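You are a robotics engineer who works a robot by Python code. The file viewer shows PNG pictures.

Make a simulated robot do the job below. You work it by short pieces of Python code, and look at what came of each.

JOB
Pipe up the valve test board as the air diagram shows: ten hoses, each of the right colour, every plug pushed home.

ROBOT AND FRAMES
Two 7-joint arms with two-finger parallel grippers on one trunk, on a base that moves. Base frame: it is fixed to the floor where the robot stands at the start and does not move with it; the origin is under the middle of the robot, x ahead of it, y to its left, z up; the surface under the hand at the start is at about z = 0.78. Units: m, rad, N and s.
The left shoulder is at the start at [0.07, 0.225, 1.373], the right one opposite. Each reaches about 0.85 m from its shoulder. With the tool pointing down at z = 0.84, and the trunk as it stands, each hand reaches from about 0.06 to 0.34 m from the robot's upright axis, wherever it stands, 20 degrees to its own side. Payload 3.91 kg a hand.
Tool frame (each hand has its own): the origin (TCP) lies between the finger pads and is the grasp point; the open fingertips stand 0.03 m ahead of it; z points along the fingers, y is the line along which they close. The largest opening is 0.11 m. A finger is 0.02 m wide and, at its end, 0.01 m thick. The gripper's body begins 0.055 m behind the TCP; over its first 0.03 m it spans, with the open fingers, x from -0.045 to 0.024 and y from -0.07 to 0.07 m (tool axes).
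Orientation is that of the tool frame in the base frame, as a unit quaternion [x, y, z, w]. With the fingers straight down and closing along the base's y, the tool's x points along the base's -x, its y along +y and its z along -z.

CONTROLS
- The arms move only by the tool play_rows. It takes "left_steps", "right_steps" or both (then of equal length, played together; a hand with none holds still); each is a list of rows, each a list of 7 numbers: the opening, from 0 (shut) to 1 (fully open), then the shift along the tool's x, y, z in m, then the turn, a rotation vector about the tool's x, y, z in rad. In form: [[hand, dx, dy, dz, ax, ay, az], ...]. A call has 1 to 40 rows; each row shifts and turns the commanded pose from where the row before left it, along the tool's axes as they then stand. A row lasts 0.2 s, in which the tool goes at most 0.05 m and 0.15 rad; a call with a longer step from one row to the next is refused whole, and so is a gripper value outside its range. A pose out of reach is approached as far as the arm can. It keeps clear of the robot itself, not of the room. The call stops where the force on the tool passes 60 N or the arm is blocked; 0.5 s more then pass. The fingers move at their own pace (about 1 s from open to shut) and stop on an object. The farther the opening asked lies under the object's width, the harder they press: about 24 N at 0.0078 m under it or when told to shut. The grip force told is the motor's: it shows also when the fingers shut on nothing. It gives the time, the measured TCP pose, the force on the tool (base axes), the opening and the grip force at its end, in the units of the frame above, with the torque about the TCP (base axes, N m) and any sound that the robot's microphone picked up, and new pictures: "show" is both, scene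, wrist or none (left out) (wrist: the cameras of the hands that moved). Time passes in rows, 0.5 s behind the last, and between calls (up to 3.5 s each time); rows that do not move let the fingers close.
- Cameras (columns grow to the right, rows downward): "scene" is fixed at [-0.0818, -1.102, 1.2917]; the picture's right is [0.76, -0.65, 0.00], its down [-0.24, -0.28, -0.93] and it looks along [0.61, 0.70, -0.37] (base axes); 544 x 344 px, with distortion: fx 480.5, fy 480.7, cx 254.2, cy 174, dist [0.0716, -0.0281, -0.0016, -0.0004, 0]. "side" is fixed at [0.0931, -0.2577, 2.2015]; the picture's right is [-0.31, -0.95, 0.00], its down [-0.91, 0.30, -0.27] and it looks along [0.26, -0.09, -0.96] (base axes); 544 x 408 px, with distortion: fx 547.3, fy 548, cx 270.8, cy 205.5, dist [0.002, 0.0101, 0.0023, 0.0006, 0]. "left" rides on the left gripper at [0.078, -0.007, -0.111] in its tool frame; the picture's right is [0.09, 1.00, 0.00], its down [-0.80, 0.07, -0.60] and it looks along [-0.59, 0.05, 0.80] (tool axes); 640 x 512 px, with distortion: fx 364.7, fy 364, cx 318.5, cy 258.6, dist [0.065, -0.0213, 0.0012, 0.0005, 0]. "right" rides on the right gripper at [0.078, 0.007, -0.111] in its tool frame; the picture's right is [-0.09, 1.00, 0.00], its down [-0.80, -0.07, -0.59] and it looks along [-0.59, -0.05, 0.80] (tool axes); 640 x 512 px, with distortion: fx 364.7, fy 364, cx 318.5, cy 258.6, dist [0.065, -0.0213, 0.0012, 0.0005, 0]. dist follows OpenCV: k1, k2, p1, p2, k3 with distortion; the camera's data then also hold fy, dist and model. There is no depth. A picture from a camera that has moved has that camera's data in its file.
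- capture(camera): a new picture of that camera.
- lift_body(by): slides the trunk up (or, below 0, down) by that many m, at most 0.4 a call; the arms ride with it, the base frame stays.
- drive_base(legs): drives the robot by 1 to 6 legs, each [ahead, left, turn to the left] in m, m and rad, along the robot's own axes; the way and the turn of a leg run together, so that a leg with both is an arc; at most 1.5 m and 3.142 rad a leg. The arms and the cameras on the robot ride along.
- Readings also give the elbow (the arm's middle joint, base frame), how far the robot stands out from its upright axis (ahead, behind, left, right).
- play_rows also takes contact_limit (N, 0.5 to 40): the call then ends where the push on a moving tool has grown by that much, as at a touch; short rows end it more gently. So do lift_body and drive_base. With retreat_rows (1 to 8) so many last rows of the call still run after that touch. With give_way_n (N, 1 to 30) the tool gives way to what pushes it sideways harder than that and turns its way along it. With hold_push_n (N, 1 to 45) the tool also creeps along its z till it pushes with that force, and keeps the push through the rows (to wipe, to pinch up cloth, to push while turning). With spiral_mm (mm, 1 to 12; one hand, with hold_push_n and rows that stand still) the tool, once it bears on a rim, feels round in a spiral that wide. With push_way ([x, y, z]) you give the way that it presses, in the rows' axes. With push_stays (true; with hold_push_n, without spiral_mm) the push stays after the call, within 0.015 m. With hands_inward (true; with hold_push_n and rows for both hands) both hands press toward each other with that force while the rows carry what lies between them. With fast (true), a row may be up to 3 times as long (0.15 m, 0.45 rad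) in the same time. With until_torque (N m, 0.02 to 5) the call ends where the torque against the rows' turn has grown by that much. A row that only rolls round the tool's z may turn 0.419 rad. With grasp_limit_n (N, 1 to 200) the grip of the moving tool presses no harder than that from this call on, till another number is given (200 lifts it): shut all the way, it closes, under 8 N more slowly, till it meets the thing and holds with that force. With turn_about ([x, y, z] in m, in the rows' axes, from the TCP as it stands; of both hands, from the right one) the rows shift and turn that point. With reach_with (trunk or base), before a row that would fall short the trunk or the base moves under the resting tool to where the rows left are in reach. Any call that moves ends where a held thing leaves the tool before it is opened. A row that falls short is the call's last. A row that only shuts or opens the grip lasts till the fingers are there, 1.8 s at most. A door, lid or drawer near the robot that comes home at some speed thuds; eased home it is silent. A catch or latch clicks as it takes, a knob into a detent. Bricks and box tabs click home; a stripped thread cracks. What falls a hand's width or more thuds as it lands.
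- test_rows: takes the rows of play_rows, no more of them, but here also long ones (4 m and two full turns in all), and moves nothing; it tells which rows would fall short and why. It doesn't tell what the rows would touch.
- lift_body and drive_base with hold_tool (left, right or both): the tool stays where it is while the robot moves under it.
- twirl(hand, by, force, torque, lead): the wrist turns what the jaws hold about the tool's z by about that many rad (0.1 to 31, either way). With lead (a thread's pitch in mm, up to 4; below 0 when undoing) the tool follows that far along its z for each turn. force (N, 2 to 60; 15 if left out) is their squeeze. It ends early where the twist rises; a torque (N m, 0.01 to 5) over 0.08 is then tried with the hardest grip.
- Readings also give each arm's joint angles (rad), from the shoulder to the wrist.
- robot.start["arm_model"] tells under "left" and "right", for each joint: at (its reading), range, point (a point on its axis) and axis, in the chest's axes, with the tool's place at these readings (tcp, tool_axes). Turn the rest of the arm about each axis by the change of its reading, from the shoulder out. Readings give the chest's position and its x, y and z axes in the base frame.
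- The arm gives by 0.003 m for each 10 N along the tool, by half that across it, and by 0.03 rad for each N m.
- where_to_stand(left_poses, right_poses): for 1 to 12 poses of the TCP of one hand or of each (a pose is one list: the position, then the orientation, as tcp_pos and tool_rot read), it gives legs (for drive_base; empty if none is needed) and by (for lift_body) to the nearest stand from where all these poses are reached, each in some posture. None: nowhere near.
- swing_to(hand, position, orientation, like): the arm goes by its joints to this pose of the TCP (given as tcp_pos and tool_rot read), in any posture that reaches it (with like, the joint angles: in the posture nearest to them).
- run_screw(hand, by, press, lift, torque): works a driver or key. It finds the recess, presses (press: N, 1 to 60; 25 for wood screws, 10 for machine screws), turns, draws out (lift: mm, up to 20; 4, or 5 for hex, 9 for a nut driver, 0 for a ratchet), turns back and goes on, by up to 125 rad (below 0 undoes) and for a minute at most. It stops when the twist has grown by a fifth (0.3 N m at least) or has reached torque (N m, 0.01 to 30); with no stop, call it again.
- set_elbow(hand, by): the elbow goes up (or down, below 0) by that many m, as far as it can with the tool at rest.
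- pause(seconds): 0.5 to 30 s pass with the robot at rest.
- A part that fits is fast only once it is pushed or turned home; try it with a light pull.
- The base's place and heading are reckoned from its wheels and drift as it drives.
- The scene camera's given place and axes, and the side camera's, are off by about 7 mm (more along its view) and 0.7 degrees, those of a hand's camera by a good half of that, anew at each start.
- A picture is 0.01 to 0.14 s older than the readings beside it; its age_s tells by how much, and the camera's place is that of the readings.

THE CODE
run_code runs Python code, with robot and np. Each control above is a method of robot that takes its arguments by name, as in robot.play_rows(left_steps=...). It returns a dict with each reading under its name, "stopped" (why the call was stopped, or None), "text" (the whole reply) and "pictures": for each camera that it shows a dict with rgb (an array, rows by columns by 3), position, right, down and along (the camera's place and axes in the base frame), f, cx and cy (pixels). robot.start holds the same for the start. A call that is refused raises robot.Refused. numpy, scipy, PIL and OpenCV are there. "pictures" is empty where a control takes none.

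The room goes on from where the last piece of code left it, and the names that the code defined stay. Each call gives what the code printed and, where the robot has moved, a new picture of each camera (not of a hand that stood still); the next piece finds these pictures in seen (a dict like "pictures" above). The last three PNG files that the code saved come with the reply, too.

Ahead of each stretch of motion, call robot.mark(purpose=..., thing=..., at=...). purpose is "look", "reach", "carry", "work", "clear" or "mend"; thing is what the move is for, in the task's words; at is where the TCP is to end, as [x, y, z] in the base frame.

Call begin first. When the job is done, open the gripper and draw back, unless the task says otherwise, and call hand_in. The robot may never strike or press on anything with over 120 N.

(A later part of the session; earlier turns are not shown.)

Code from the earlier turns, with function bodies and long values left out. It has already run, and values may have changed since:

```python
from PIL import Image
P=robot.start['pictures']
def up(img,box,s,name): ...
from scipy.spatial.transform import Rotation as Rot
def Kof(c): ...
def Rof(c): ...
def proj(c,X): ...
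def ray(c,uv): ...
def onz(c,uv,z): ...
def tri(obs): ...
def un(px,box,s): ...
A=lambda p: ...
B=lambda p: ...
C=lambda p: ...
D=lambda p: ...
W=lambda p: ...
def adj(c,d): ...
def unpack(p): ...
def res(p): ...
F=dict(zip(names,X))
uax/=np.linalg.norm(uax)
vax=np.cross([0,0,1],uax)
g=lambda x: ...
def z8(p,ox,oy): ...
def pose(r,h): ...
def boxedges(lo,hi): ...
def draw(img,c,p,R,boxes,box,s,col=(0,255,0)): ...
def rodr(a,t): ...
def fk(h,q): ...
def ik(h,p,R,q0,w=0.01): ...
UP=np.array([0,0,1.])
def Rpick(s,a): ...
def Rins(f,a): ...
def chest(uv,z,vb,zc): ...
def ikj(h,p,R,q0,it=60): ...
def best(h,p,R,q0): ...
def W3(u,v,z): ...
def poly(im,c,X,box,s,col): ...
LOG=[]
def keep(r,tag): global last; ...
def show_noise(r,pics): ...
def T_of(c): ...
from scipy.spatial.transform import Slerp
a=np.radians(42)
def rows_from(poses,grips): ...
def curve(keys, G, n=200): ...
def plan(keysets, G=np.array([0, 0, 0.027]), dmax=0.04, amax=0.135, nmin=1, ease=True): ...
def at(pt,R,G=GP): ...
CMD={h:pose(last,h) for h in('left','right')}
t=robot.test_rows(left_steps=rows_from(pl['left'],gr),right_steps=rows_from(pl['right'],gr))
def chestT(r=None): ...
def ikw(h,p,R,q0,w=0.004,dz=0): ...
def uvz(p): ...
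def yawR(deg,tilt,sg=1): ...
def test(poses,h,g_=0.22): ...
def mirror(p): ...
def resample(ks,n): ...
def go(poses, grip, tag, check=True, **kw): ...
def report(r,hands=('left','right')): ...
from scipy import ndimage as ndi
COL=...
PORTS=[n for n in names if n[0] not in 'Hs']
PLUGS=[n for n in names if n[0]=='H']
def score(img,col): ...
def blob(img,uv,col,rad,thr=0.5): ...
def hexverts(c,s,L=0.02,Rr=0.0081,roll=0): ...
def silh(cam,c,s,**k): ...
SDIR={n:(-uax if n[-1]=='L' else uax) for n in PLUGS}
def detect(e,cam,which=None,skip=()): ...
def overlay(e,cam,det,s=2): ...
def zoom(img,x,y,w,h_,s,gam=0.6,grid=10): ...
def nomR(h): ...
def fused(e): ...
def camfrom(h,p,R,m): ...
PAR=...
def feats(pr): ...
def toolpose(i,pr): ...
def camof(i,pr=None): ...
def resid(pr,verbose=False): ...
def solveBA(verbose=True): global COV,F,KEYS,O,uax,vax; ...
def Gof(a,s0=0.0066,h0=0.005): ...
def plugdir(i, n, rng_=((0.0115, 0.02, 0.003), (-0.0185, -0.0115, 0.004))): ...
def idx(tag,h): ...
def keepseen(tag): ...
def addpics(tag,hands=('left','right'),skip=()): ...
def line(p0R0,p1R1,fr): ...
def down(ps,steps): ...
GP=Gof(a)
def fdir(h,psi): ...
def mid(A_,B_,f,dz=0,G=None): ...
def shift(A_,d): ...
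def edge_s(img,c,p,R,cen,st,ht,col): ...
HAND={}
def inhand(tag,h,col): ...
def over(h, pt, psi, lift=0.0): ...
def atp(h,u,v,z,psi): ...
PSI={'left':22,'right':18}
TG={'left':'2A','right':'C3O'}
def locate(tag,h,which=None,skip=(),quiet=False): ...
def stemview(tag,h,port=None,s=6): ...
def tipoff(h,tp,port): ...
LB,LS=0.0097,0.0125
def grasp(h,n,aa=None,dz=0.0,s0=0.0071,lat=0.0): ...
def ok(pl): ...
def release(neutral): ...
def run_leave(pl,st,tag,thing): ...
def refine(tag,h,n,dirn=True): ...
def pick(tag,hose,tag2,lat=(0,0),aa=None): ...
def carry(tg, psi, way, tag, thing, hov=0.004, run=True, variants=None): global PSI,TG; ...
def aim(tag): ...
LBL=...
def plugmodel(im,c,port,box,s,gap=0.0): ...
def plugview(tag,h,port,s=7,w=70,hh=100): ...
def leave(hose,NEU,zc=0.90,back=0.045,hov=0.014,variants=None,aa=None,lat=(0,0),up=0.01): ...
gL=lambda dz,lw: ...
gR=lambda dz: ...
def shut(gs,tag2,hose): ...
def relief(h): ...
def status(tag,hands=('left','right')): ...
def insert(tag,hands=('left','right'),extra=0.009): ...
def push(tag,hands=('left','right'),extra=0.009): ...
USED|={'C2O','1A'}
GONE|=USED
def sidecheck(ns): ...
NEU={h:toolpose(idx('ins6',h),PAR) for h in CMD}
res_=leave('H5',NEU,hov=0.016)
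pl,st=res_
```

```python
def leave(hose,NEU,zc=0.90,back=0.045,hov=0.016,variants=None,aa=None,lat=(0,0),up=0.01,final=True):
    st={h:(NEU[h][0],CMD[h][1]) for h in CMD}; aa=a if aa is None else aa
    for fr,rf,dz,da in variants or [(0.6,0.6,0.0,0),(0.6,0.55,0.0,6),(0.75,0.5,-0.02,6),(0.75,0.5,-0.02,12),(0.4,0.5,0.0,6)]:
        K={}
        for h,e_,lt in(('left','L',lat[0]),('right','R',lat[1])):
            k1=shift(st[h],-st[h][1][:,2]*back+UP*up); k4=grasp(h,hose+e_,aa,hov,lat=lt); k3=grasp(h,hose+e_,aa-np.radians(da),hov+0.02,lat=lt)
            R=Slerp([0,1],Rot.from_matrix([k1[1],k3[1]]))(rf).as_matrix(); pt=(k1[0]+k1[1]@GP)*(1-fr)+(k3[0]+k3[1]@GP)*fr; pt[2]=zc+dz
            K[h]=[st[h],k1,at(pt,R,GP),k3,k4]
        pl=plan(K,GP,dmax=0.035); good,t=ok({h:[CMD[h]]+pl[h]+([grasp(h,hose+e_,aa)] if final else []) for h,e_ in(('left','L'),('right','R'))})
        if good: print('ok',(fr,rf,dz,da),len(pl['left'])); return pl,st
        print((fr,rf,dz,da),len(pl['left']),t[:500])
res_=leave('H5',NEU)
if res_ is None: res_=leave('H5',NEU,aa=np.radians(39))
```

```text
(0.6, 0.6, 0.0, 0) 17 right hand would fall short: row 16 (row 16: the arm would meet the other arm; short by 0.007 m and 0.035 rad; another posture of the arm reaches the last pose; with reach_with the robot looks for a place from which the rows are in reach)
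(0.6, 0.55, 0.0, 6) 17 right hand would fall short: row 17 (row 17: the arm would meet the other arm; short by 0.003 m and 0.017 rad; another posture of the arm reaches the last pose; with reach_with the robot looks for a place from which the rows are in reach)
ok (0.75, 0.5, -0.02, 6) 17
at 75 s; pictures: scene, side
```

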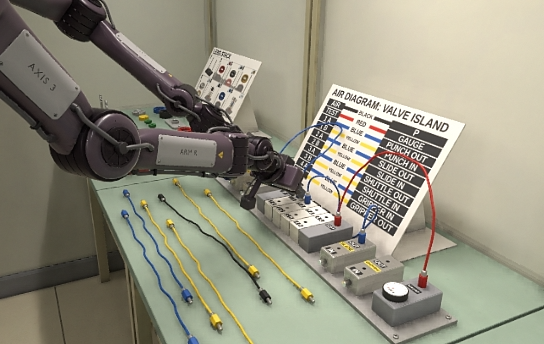

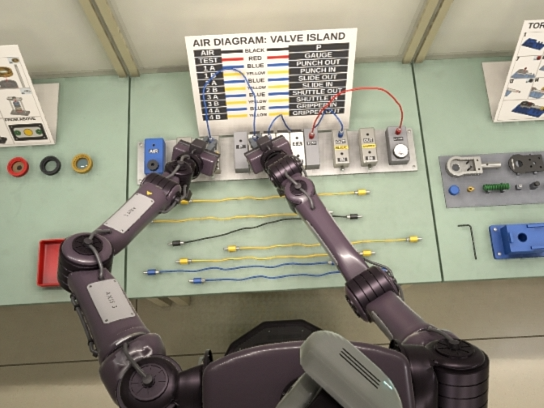

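```python
a=np.radians(39)
res_=leave('H5',NEU,variants=[(0.6,0.55,0.0,5),(0.75,0.5,-0.02,6)])
pl,st=res_
r=run_leave(pl,st,'hov5','black hose, both plugs')
for h,e_ in(('left','L'),('right','R')): CMD[h],d=refine('hov5',h,'H5'+e_)
Image.fromarray(np.hstack([zoom(r['pictures']['left']['rgb'],262,150,106,130,6),zoom(r['pictures']['right']['rgb'],265,140,106,130,6)])).save('a.png')
```

```text
ok (0.6, 0.55, 0.0, 5) 17
t 80.6 stopped None chest z 1.3331 {}
  left err mm [ 1.1 -3.2 -1.1] rot [-0.002 -0.     0.003] F [-0.6, -0.1, 0.0] open 0.0195 grip 0.1 q [ 1.34  0.18 -2.37  1.26 -1.36 -0.2   1.3 ]
  right err mm [ 0.7 -1.8 -0.6] rot [-0.003  0.001 -0.002] F [0.5, -0.8, -0.5] open 0.0198 grip 0.0 q [ 1.24 -0.1  -2.31  0.86 -1.44 -0.14  1.14]
no blob H5L
left H5L moved mm [0.5 0.  0. ] area None edge corr -0.53 len 0.0213 dir 0.3 cmd-pose [0.2 1.8 0.1] others ['H2L', 'H4L', 'H8L', 'H9L']
no blob H5R
right H5R moved mm [-0.5 -0.   0. ] area None edge corr -0.48 len 0.0212 dir -1.7 cmd-pose [ 0.5  0.5 -0.3] others ['H2R', 'H8R']
at 81 s; pictures: scene, right, left, side, a.png
```

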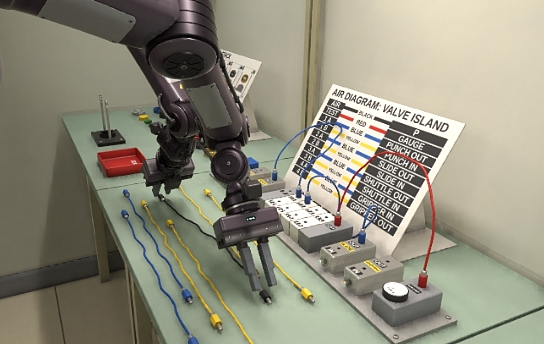

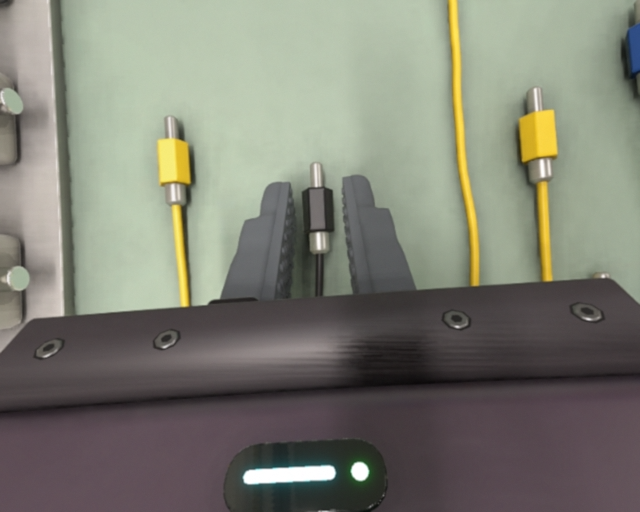

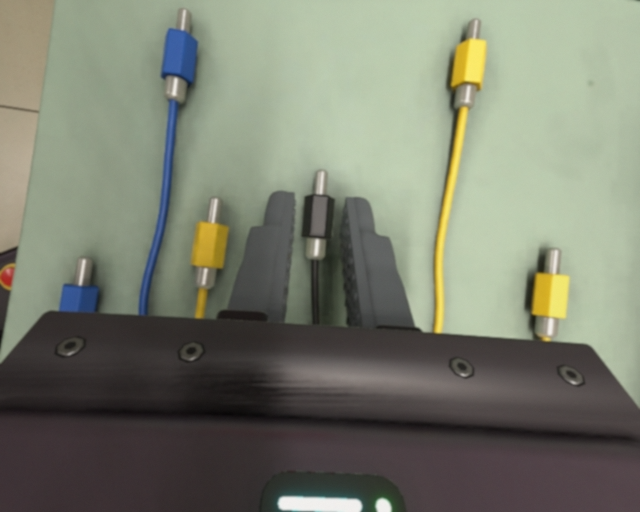

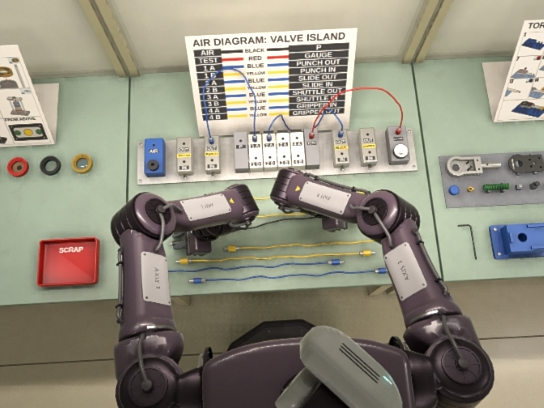

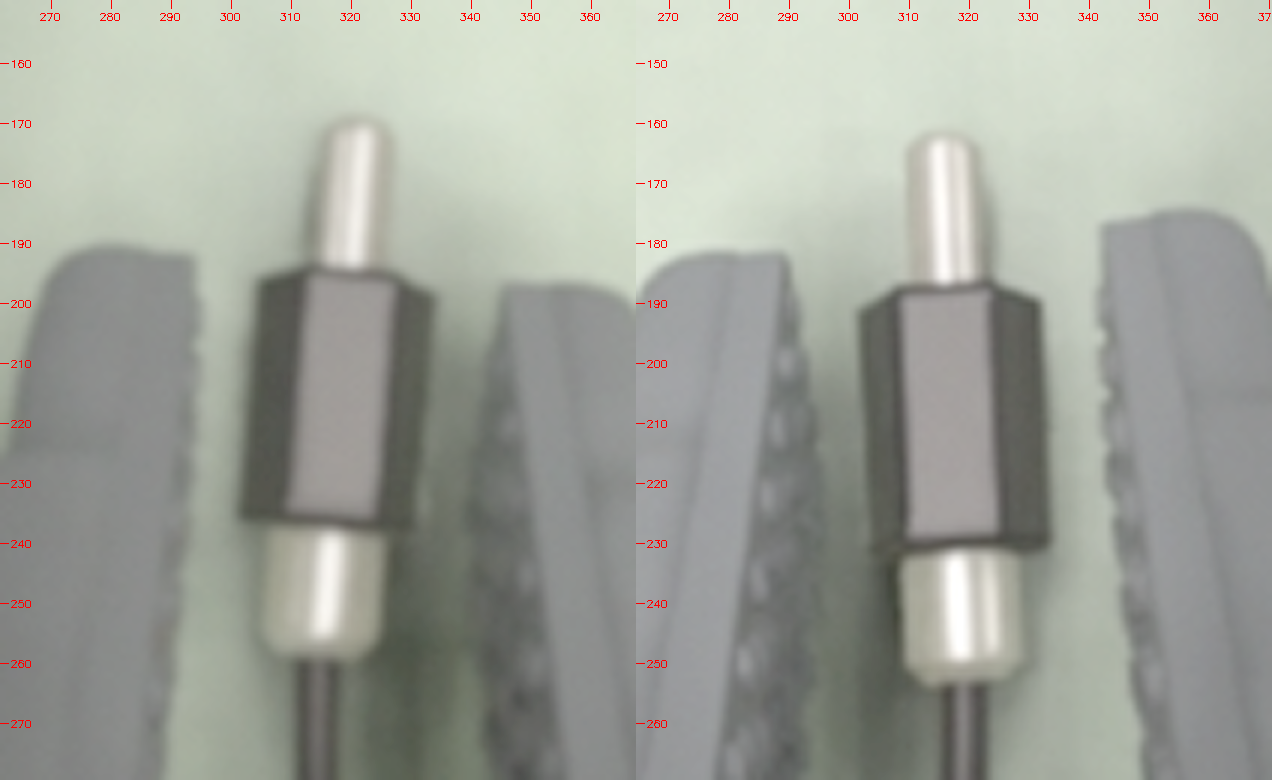

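```python
for h,n,uvb in(('left','H5L',(317.9,216)),('right','H5R',(317.6,209.5))):
    c=camof(idx('hov5',h)); cen,_=silh(c,F[n],SDIR[n]); X_=onz(c,np.array(uvb)-(cen-proj(c,F[n])[0]),PAR['zp'][0])[0]
    w=np.cross(UP,SDIR[n]); print(n,(X_-F[n])@w*1000,(X_-F[n])@SDIR[n]*1000); F[n]=F[n]+w*((X_-F[n])@w)
r=pick('hov5','H5','grip5')
```

```text
H5L -0.9490117351489422 0.7172150314928386
H5R 0.6670626564974622 0.6986118908070084
t 82.9 stopped None chest z 1.333 {}
  left err mm [ 0.4 -1.  -0.2] rot [-0.001  0.    -0.003] F [0.6, 0.0, -0.4] open 0.0138 grip 23.4 q [ 1.3   0.16 -2.38  1.2  -1.33 -0.21  1.28]
  right err mm [0.8 0.  0.1] rot [ 0.005 -0.005  0.004] F [-0.3, -0.7, 0.7] open 0.0138 grip 23.6 q [ 1.2  -0.12 -2.32  0.79 -1.4  -0.14  1.11]
left centre [-0.0005  0.      0.03  ] len 0.0212 tilt 38.98 front margin mm 2.1 lower corner under axis mm 5.39
right centre [-0.0003  0.      0.0303] len 0.0213 tilt 38.77 front margin mm 2.45 lower corner under axis mm 5.27
at 83 s; pictures: scene, right, left, side, a.png
```

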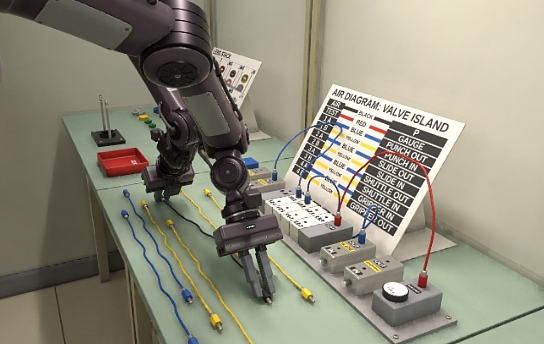

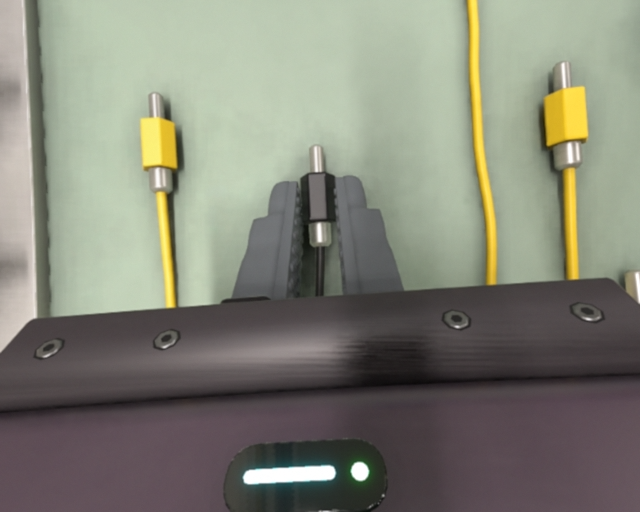

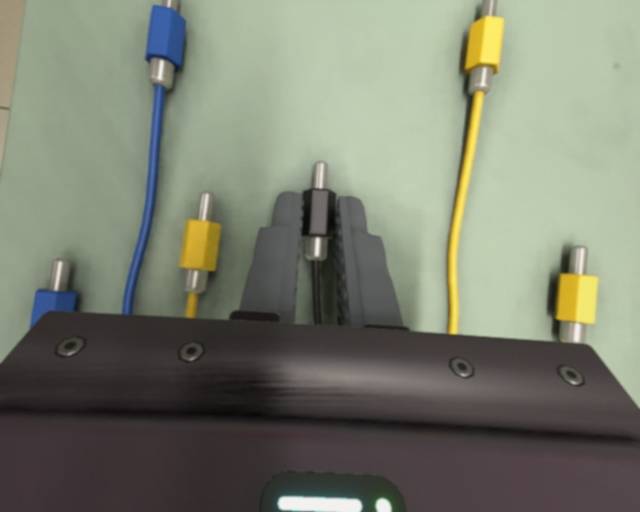

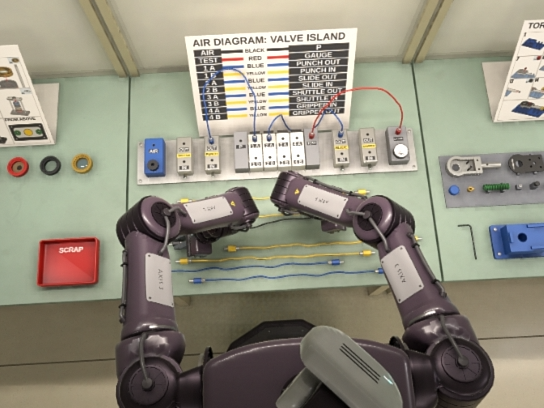

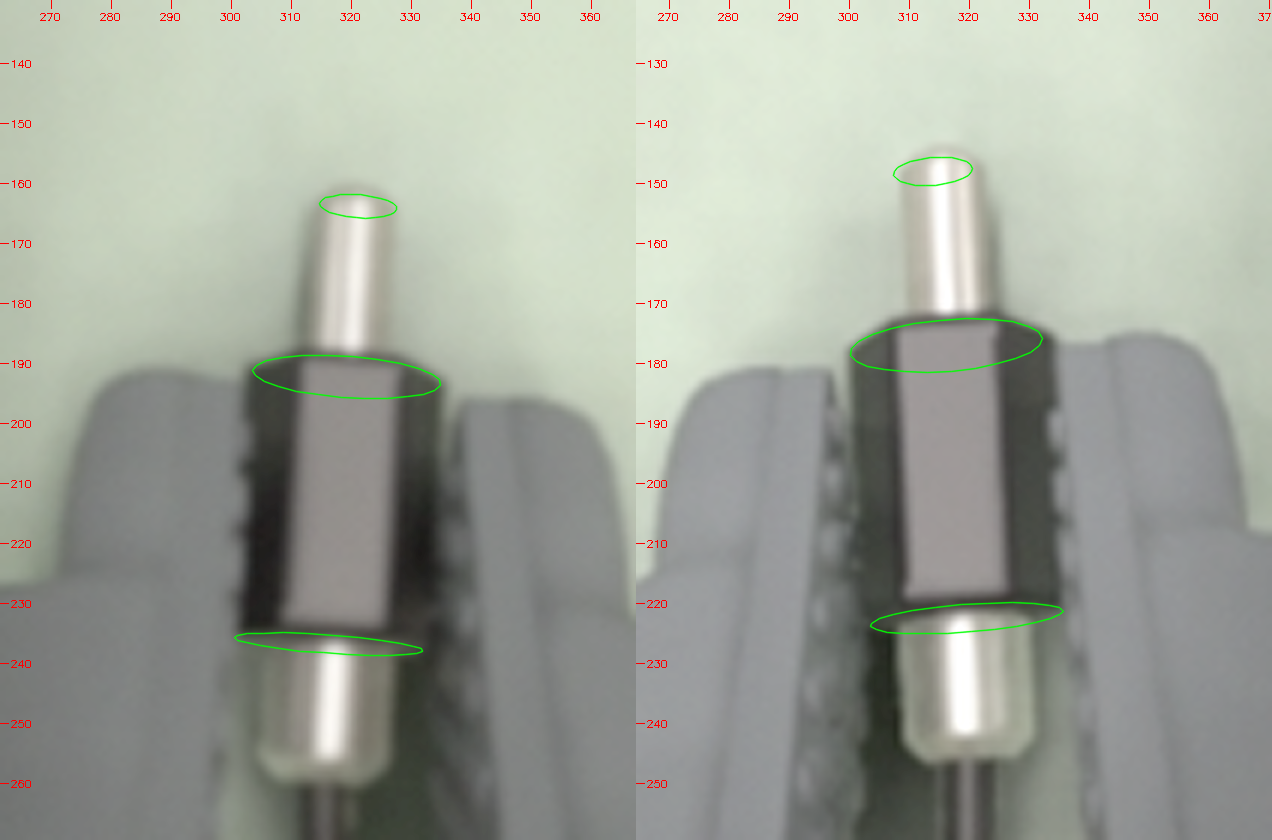

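```python
r=carry(('AIR','P'),(12,18),[((-0.37,-0.08,0.93),(-0.09,-0.08,0.93)),((-0.36,0.05,0.925),(-0.10,0.02,0.925)),((-0.335,0.045,0.89),(-0.098,0.018,0.89))],'over5','black hose to AIR and P',hov=0.006)
```

```text
29 rows
t 89.1 stopped None chest z 1.3326 {}
  left err mm [ 0.5 -0.9 -2. ] rot [ 0.004  0.003 -0.005] F [-0.4, 0.6, 0.5] open 0.0138 grip 24.2 q [ 1.13  0.83 -1.93  1.09  0.06 -0.08  1.66]
  right err mm [ 0.  -0.  -1.6] rot [-0.006  0.001  0.001] F [-0.2, 0.2, -0.8] open 0.0138 grip 24.0 q [ 1.12 -0.09 -1.96  0.72 -0.18 -0.49  1.9 ]
left seen {'AIR': (0.0, -0.0), 'C1I': (-0.0, 0.0)} d [ 0.9  0.5 -0.3  0.5 -0.6  0.1]
left AIR tip off mm [-0.   1.2  4.5] axis [-0.002  0.004 -1.   ]
right seen {'1B': (-0.1, -0.0), '2B': (0.1, -0.0), 'C1O': (-0.0, 0.1), 'C2I': (0.1, -0.1), 'P': (-0.2, 0.3)} d [ 0.8  0.4 -0.3  0.   1.7 -0.4]
right P tip off mm [-0.7  0.7  4.9] axis [-0.002 -0.007 -1.   ]
at 90 s; pictures: scene, right, left, side, a.png
```

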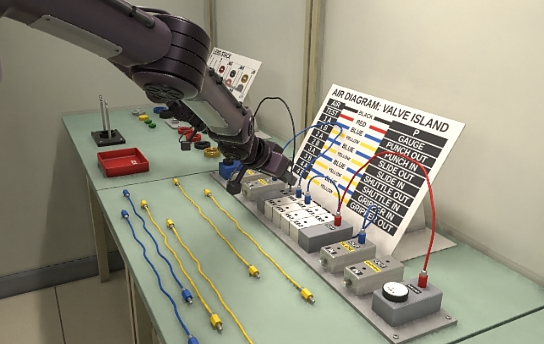

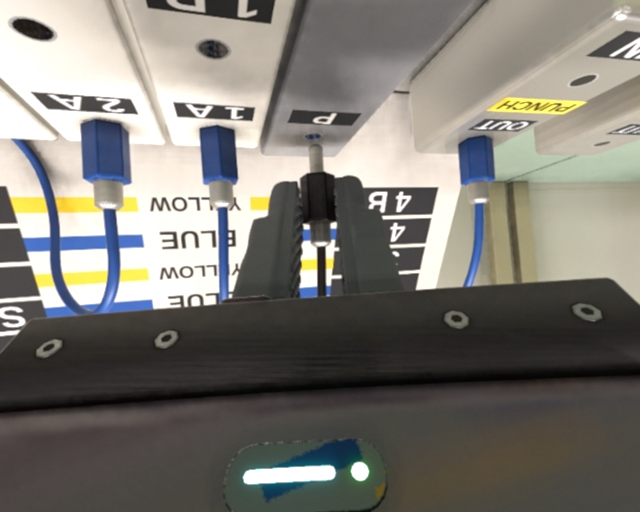

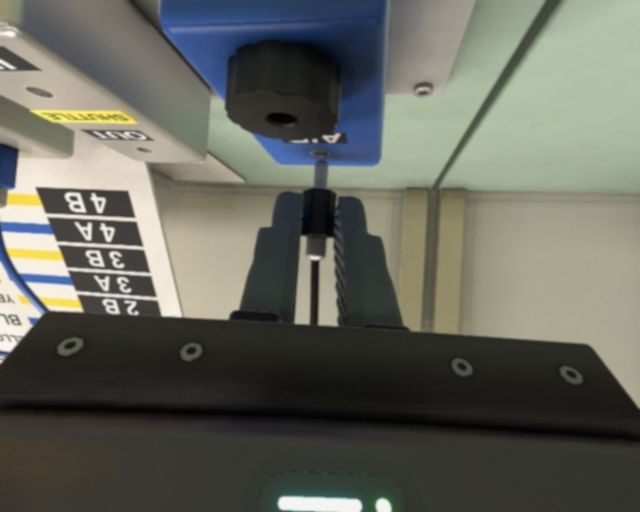

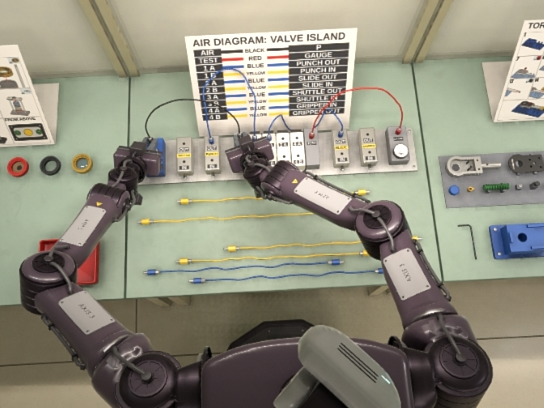

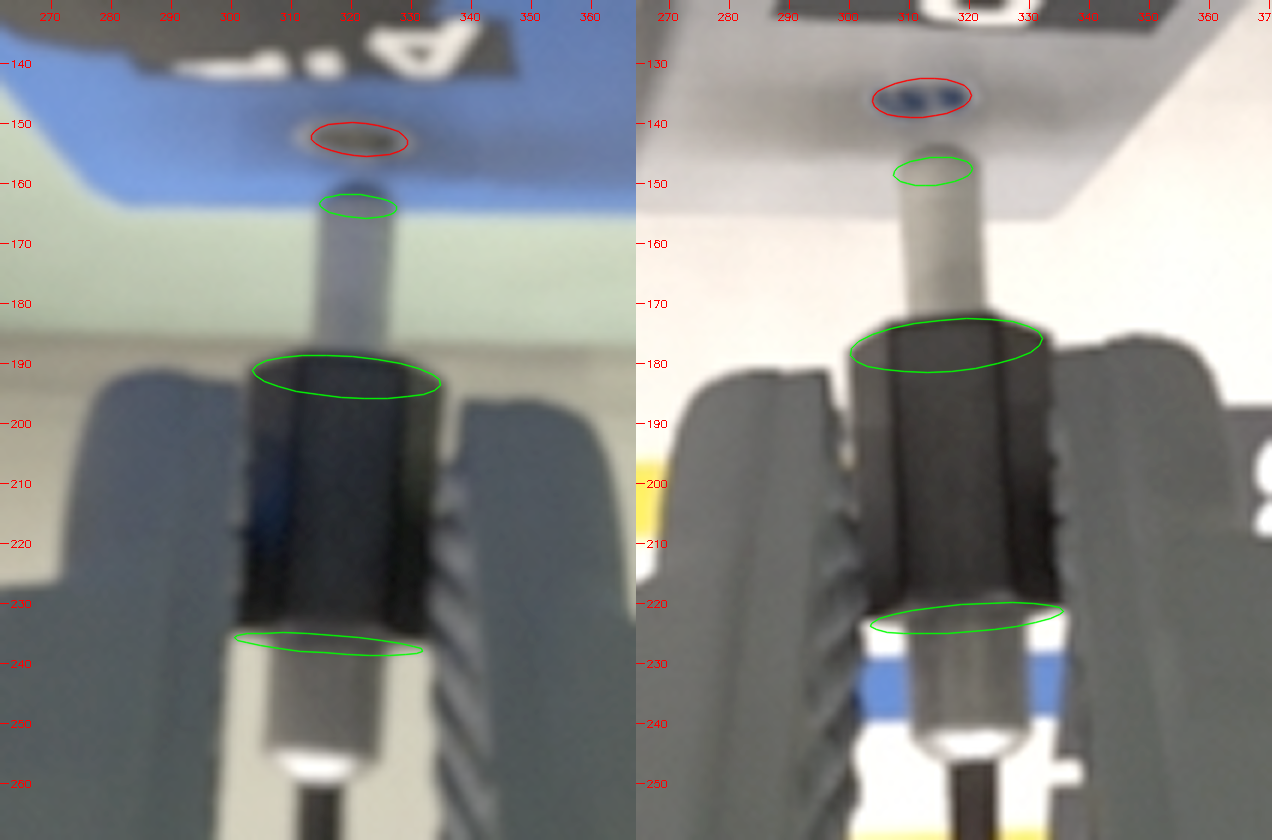

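```python
for h,dy in(('left',-0.0002),('right',0.0004)):
    cen,st_=HAND[h]; HAND[h]=(cen+st_*0.0006+[0,dy,0],st_)
r=insert('ins5')
```

```text
t 91.1 stopped None chest z 1.3333 {}
  left err mm [-1.3 -1.   3.6] rot [-0.008 -0.008  0.003] F [1.4, -1.9, 3.7] open 0.0138 grip 24.0 q [ 1.1   0.82 -1.92  1.07  0.09 -0.08  1.66]
  right err mm [0.1 0.2 1.1] rot [-0.001 -0.008 -0.001] F [-0.1, -0.9, 2.8] open 0.0138 grip 23.9 q [ 1.09 -0.11 -1.97  0.67 -0.15 -0.46  1.88]
left AIR tip off mm [ 0.9 -0.2 -1.8] []
right P tip off mm [-0.1  0.2 -5.3] ['1B', '2B', 'C1O', 'C2I']
at 91 s; pictures: scene, right, left, side, a.png
```

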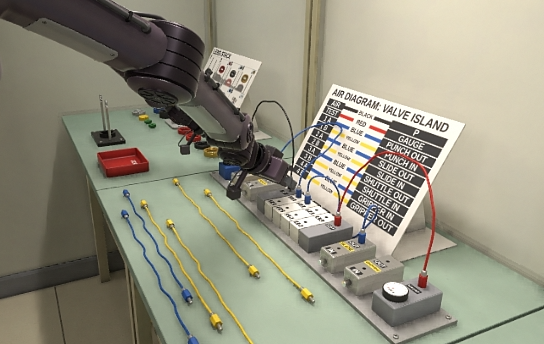

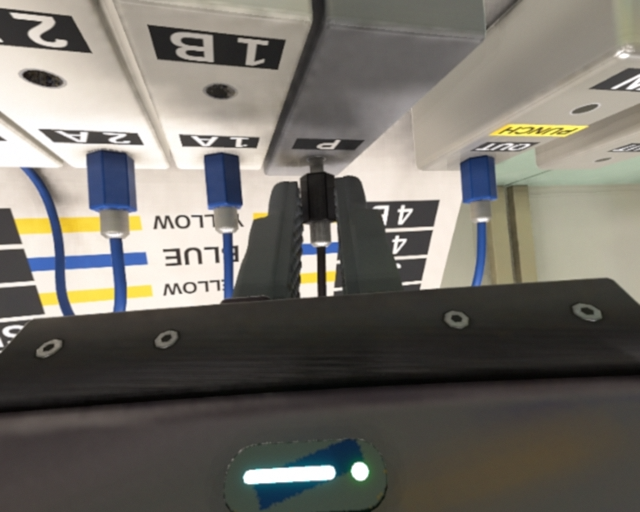

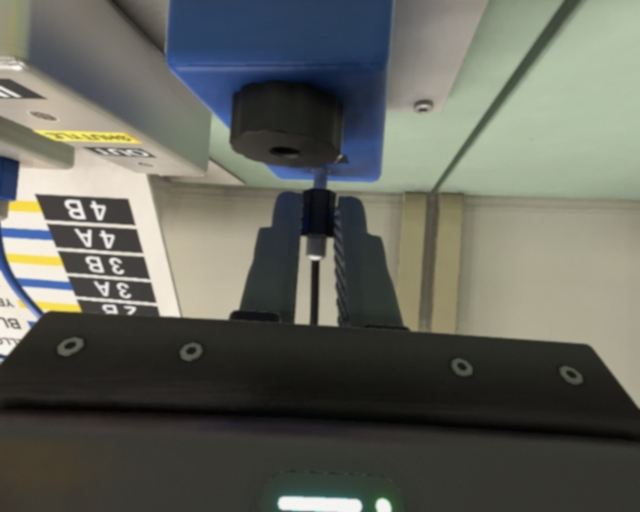

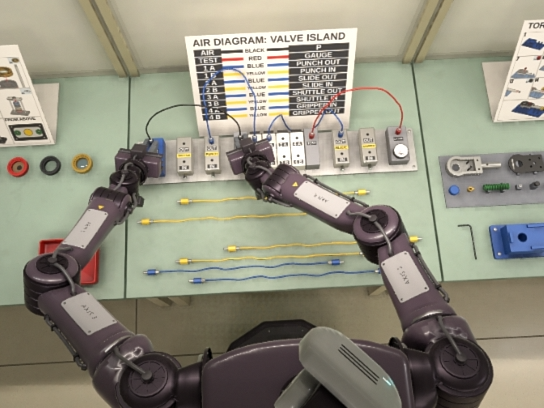

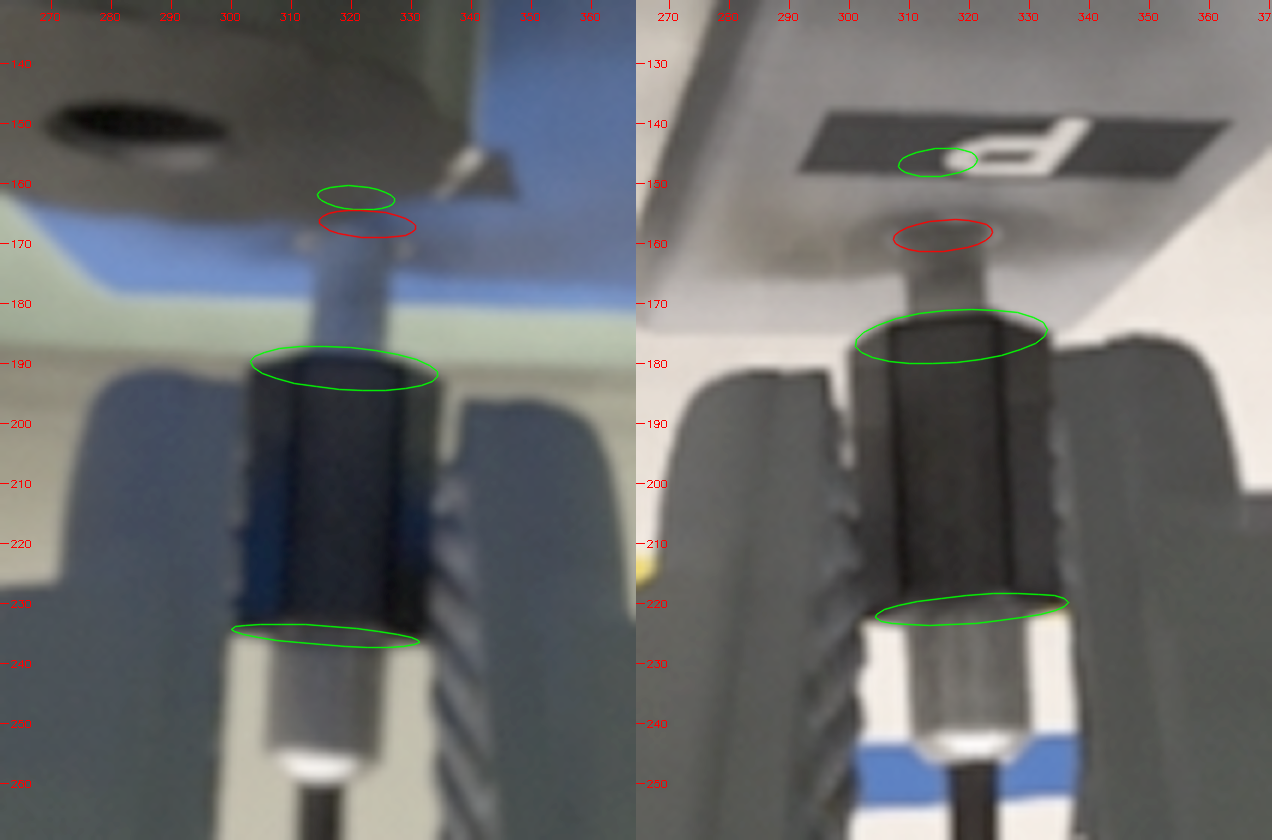

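```python
r=push('ins5',extra=0.0095)
```

```text
t 92.6 stopped None chest z 1.3349 {'heard': 'snap, snap'}
  left err mm [-0.4 -0.4  8.8] rot [-0.012 -0.023  0.005] F [-1.2, -0.3, 13.3] open 0.0138 grip 23.7 q [ 1.08  0.77 -1.96  0.99  0.14 -0.06  1.69]
  right err mm [0.9 0.7 7.2] rot [ 0.009 -0.026 -0.002] F [0.3, -0.5, 14.8] open 0.0138 grip 24.0 q [ 1.04 -0.16 -1.98  0.57 -0.1  -0.42  1.87]
left AIR tip off mm [  1.2   0.1 -12.2] []
right P tip off mm [ -0.9   0.5 -13.4] ['1B', '2B', 'C2I']
at 93 s; pictures: scene, right, left, side, a.png
```

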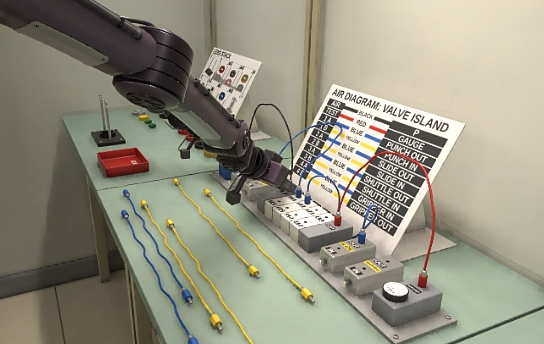

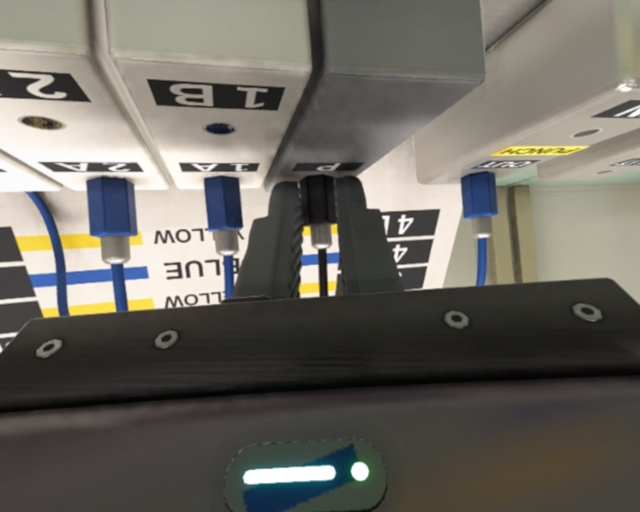

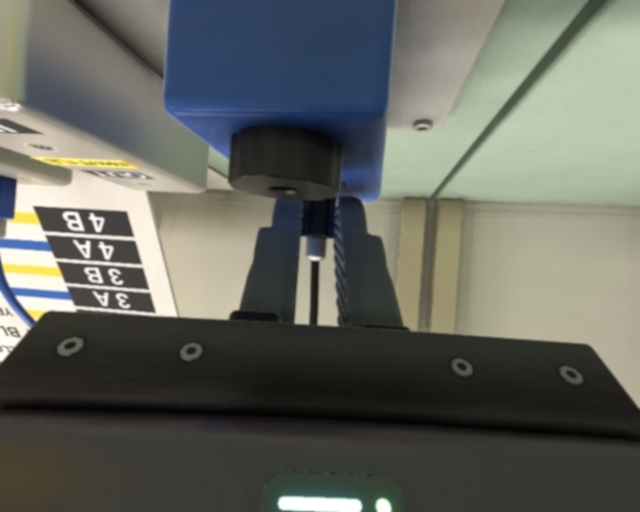

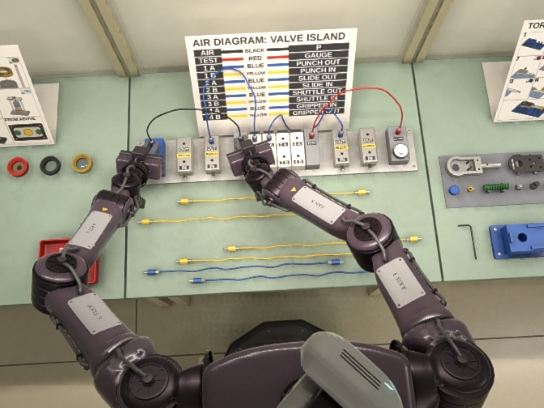

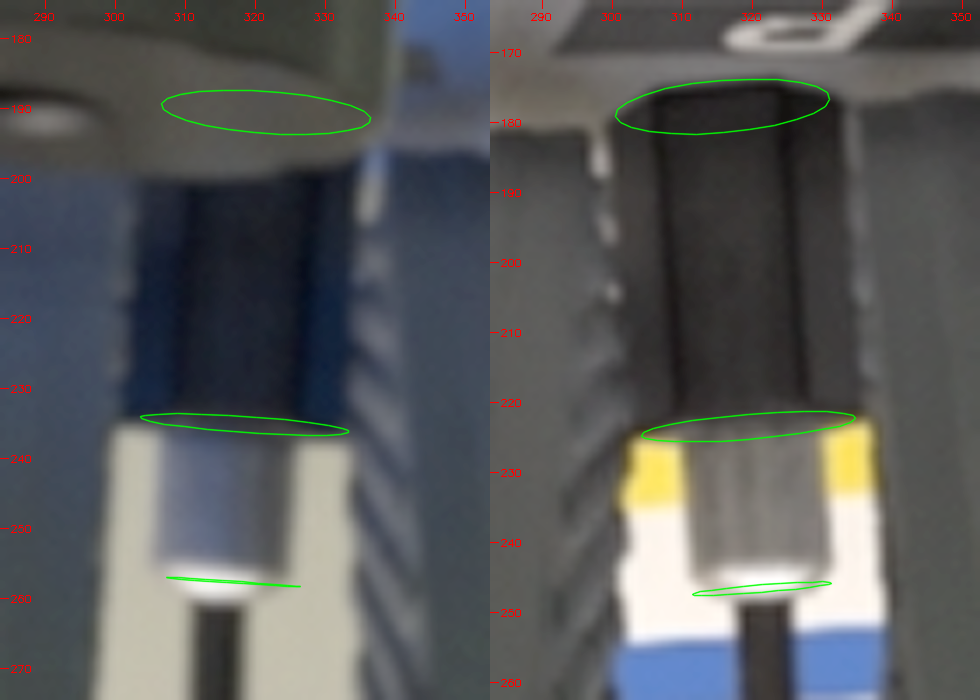

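```python
USED|={'AIR','P'}; GONE|=USED
def gaps(i,n,ss=(-0.012,-0.007,0.0)):
    c=camof(i); img=LOG[i]['pic']['rgb']; s=SDIR[n]; lat=np.linspace(-0.045,0.045,181)
    sc_=np.maximum(score(img,'blue'),score(img,'yellow')).astype(np.float32)
    for t in ss:
        X_=F[n]+s*t+np.outer(lat,vax); X_[:,2]=0.783; U=proj(c,X_); pr=ndi.map_coordinates(sc_,[U[:,1],U[:,0]],order=1)
        lb,k=ndi.label(pr>0.45); print(n,t,[(round(1000*lat[lb==j].min(),1),round(1000*lat[lb==j].max(),1)) for j in range(1,k+1)])
gaps(7,'H9R'); gaps(2,'H10L'); gaps(2,'H8L'); gaps(7,'H8R'); gaps(7,'H7L')
NEU={h:toolpose(idx('ins5',h),PAR) for h in CMD}
for hs in('H9','H10'): print(hs); res_=leave(hs,NEU,zc=0.89)
```

```text
H9R -0.012 [(np.float64(-27.5), np.float64(-24.0)), (np.float64(19.0), np.float64(23.5))]
H9R -0.007 [(np.float64(-27.5), np.float64(-23.5)), (np.float64(-6.5), np.float64(8.5)), (np.float64(19.0), np.float64(23.5))]
H9R 0.0 [(np.float64(-27.0), np.float64(-23.5)), (np.float64(-7.0), np.float64(8.5)), (np.float64(18.5), np.float64(23.0))]
H10L -0.012 [(np.float64(27.0), np.float64(31.0))]
H10L -0.007 [(np.float64(-6.0), np.float64(8.5)), (np.float64(26.0), np.float64(30.0))]
H10L 0.0 [(np.float64(-6.5), np.float64(8.5)), (np.float64(25.0), np.float64(28.5))]
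H8L -0.012 [(np.float64(-28.0), np.float64(-24.0)), (np.float64(-3.0), np.float64(-2.5))]
H8L -0.007 [(np.float64(-27.5), np.float64(-23.5)), (np.float64(-6.5), np.float64(9.5))]
H8L 0.0 [(np.float64(-26.5), np.float64(-22.5)), (np.float64(-7.0), np.float64(9.5))]
H8R -0.012 [(np.float64(29.5), np.float64(34.0))]
H8R -0.007 [(np.float64(-7.0), np.float64(9.0)), (np.float64(30.0), np.float64(34.5))]
H8R 0.0 [(np.float64(-7.0), np.float64(9.5)), (np.float64(30.0), np.float64(34.5))]
H7L -0.012 [(np.float64(-28.5), np.float64(-24.0)), (np.float64(26.5), np.float64(31.5))]
H7L -0.007 [(np.float64(-28.5), np.float64(-23.5)), (np.float64(-7.0), np.float64(2.0)), (np.float64(5.0), np.float64(9.0)), (np.float64(28.0), np.float64(33.0))]
H7L 0.0 [(np.float64(-28.0), np.float64(-23.5)), (np.float64(-7.0), np.float64(10.0)), (np.float64(30.0), np.float64(36.5))]
H9
ok (0.6, 0.6, 0.0, 0) 18
H10
ok (0.6, 0.6, 0.0, 0) 19
at 93 s; pictures: scene, side
```

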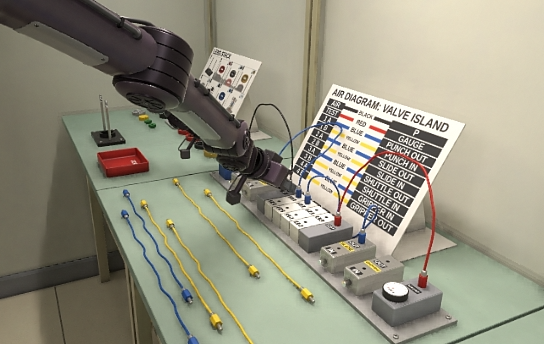

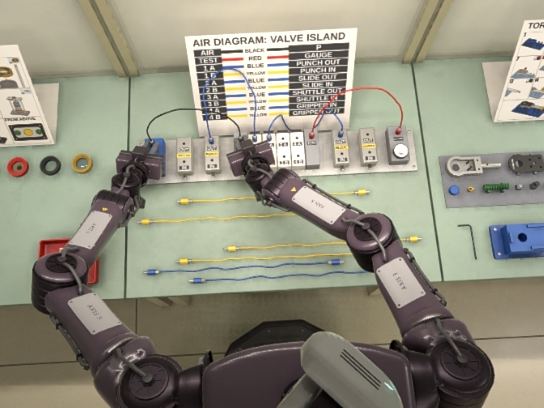

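```python
pl,st=leave('H9',NEU,zc=0.89,lat=(0,-0.001),variants=[(0.6,0.55,0.0,5),(0.6,0.6,0.0,0)])
r=run_leave(pl,st,'hov9','blue hose, both plugs')
for h,e_ in(('left','L'),('right','R')): CMD[h],d=refine('hov9',h,'H9'+e_)
gaps(idx('hov9','right'),'H9R')
```

```text
ok (0.6, 0.55, 0.0, 5) 18
t 97.5 stopped None chest z 1.3343 {}
  left err mm [-0.6 -2.3 -1.1] rot [ 0.002 -0.005  0.001] F [-0.1, 0.1, -0.3] open 0.0197 grip 0.0 q [ 1.29  0.49 -2.3   1.58 -1.4  -0.51  1.35]
  right err mm [-2.4 -1.1 -1.5] rot [ 0.004 -0.005 -0.004] F [0.2, 0.4, -0.5] open 0.0197 grip 0.1 q [ 1.3  -0.22 -2.42  1.28 -1.42 -0.03  1.62]
left H9L moved mm [0.7 0.3 0. ] area 1.0 edge corr -0.5 len 0.0202 dir 0.1 cmd-pose [0.6 0.6 0.5] others ['H4L']
right H9R moved mm [-0.6 -1.2  0. ] area 0.9 edge corr -0.85 len 0.0206 dir 1.6 cmd-pose [2.  0.9 2.4] others ['H4R', 'H8R']
H9R -0.012 []
H9R -0.007 [(np.float64(-6.5), np.float64(6.0))]
H9R 0.0 [(np.float64(-6.5), np.float64(6.5))]
at 97 s; pictures: scene, right, left, side
```

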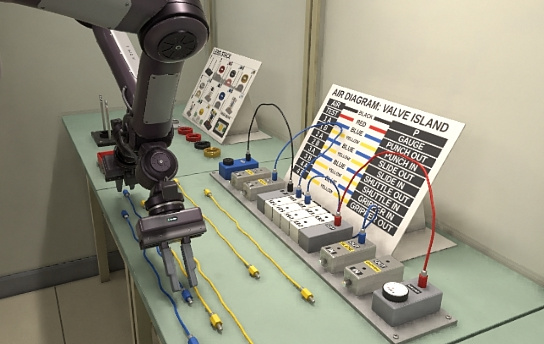

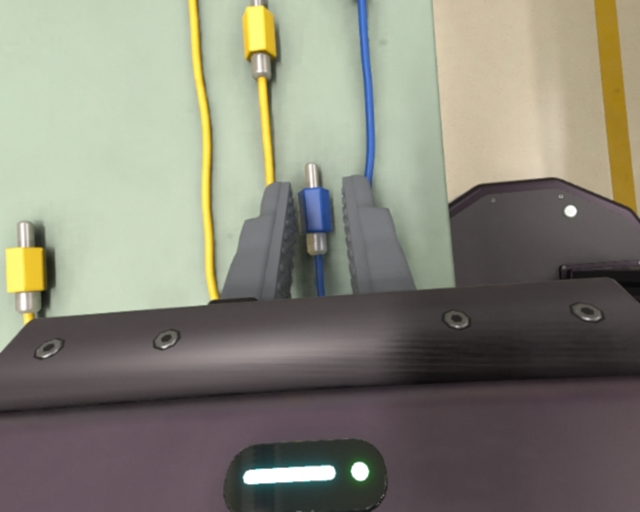

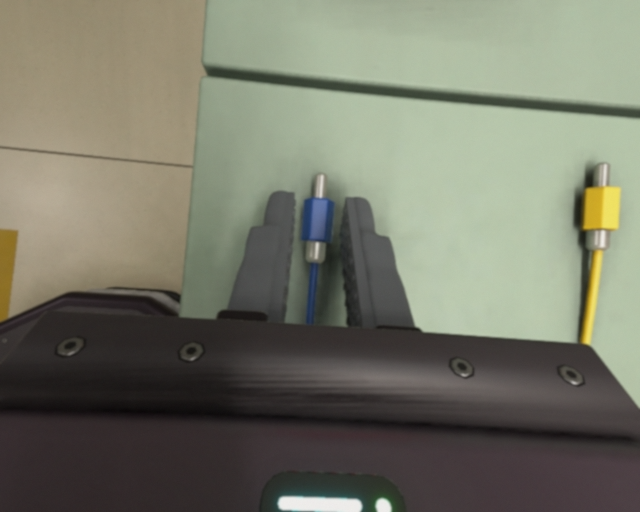

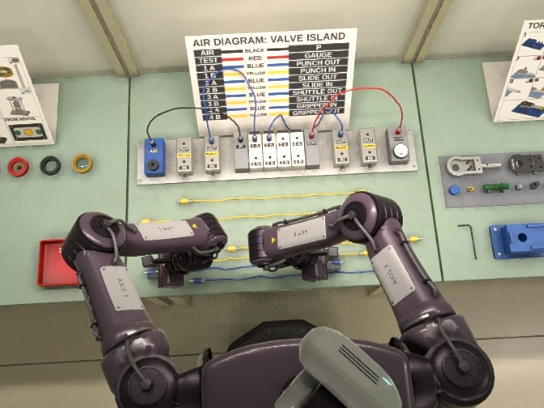

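```python
r=pick('hov9','H9','grip9',lat=(0,-0.0012))
```

```text
t 99.1 stopped None chest z 1.3343 {}
  left err mm [-0.5 -1.2 -0.3] rot [-0.007  0.005  0.004] F [-0.1, 0.1, -0.9] open 0.0139 grip 24.1 q [ 1.26  0.47 -2.3   1.52 -1.35 -0.51  1.31]
  right err mm [ 0.8 -0.8  1.2] rot [0.001 0.003 0.003] F [0.5, -0.2, 0.4] open 0.0135 grip 23.9 q [ 1.26 -0.25 -2.44  1.2  -1.41 -0.02  1.59]
left centre [-0.0007  0.      0.0296] len 0.0204 tilt 38.57 front margin mm 1.66 lower corner under axis mm 5.46
right centre [-0.001   0.      0.0317] len 0.0205 tilt 39.02 front margin mm 2.85 lower corner under axis mm 3.75
at 99 s; pictures: scene, right, left, side, a.png
```

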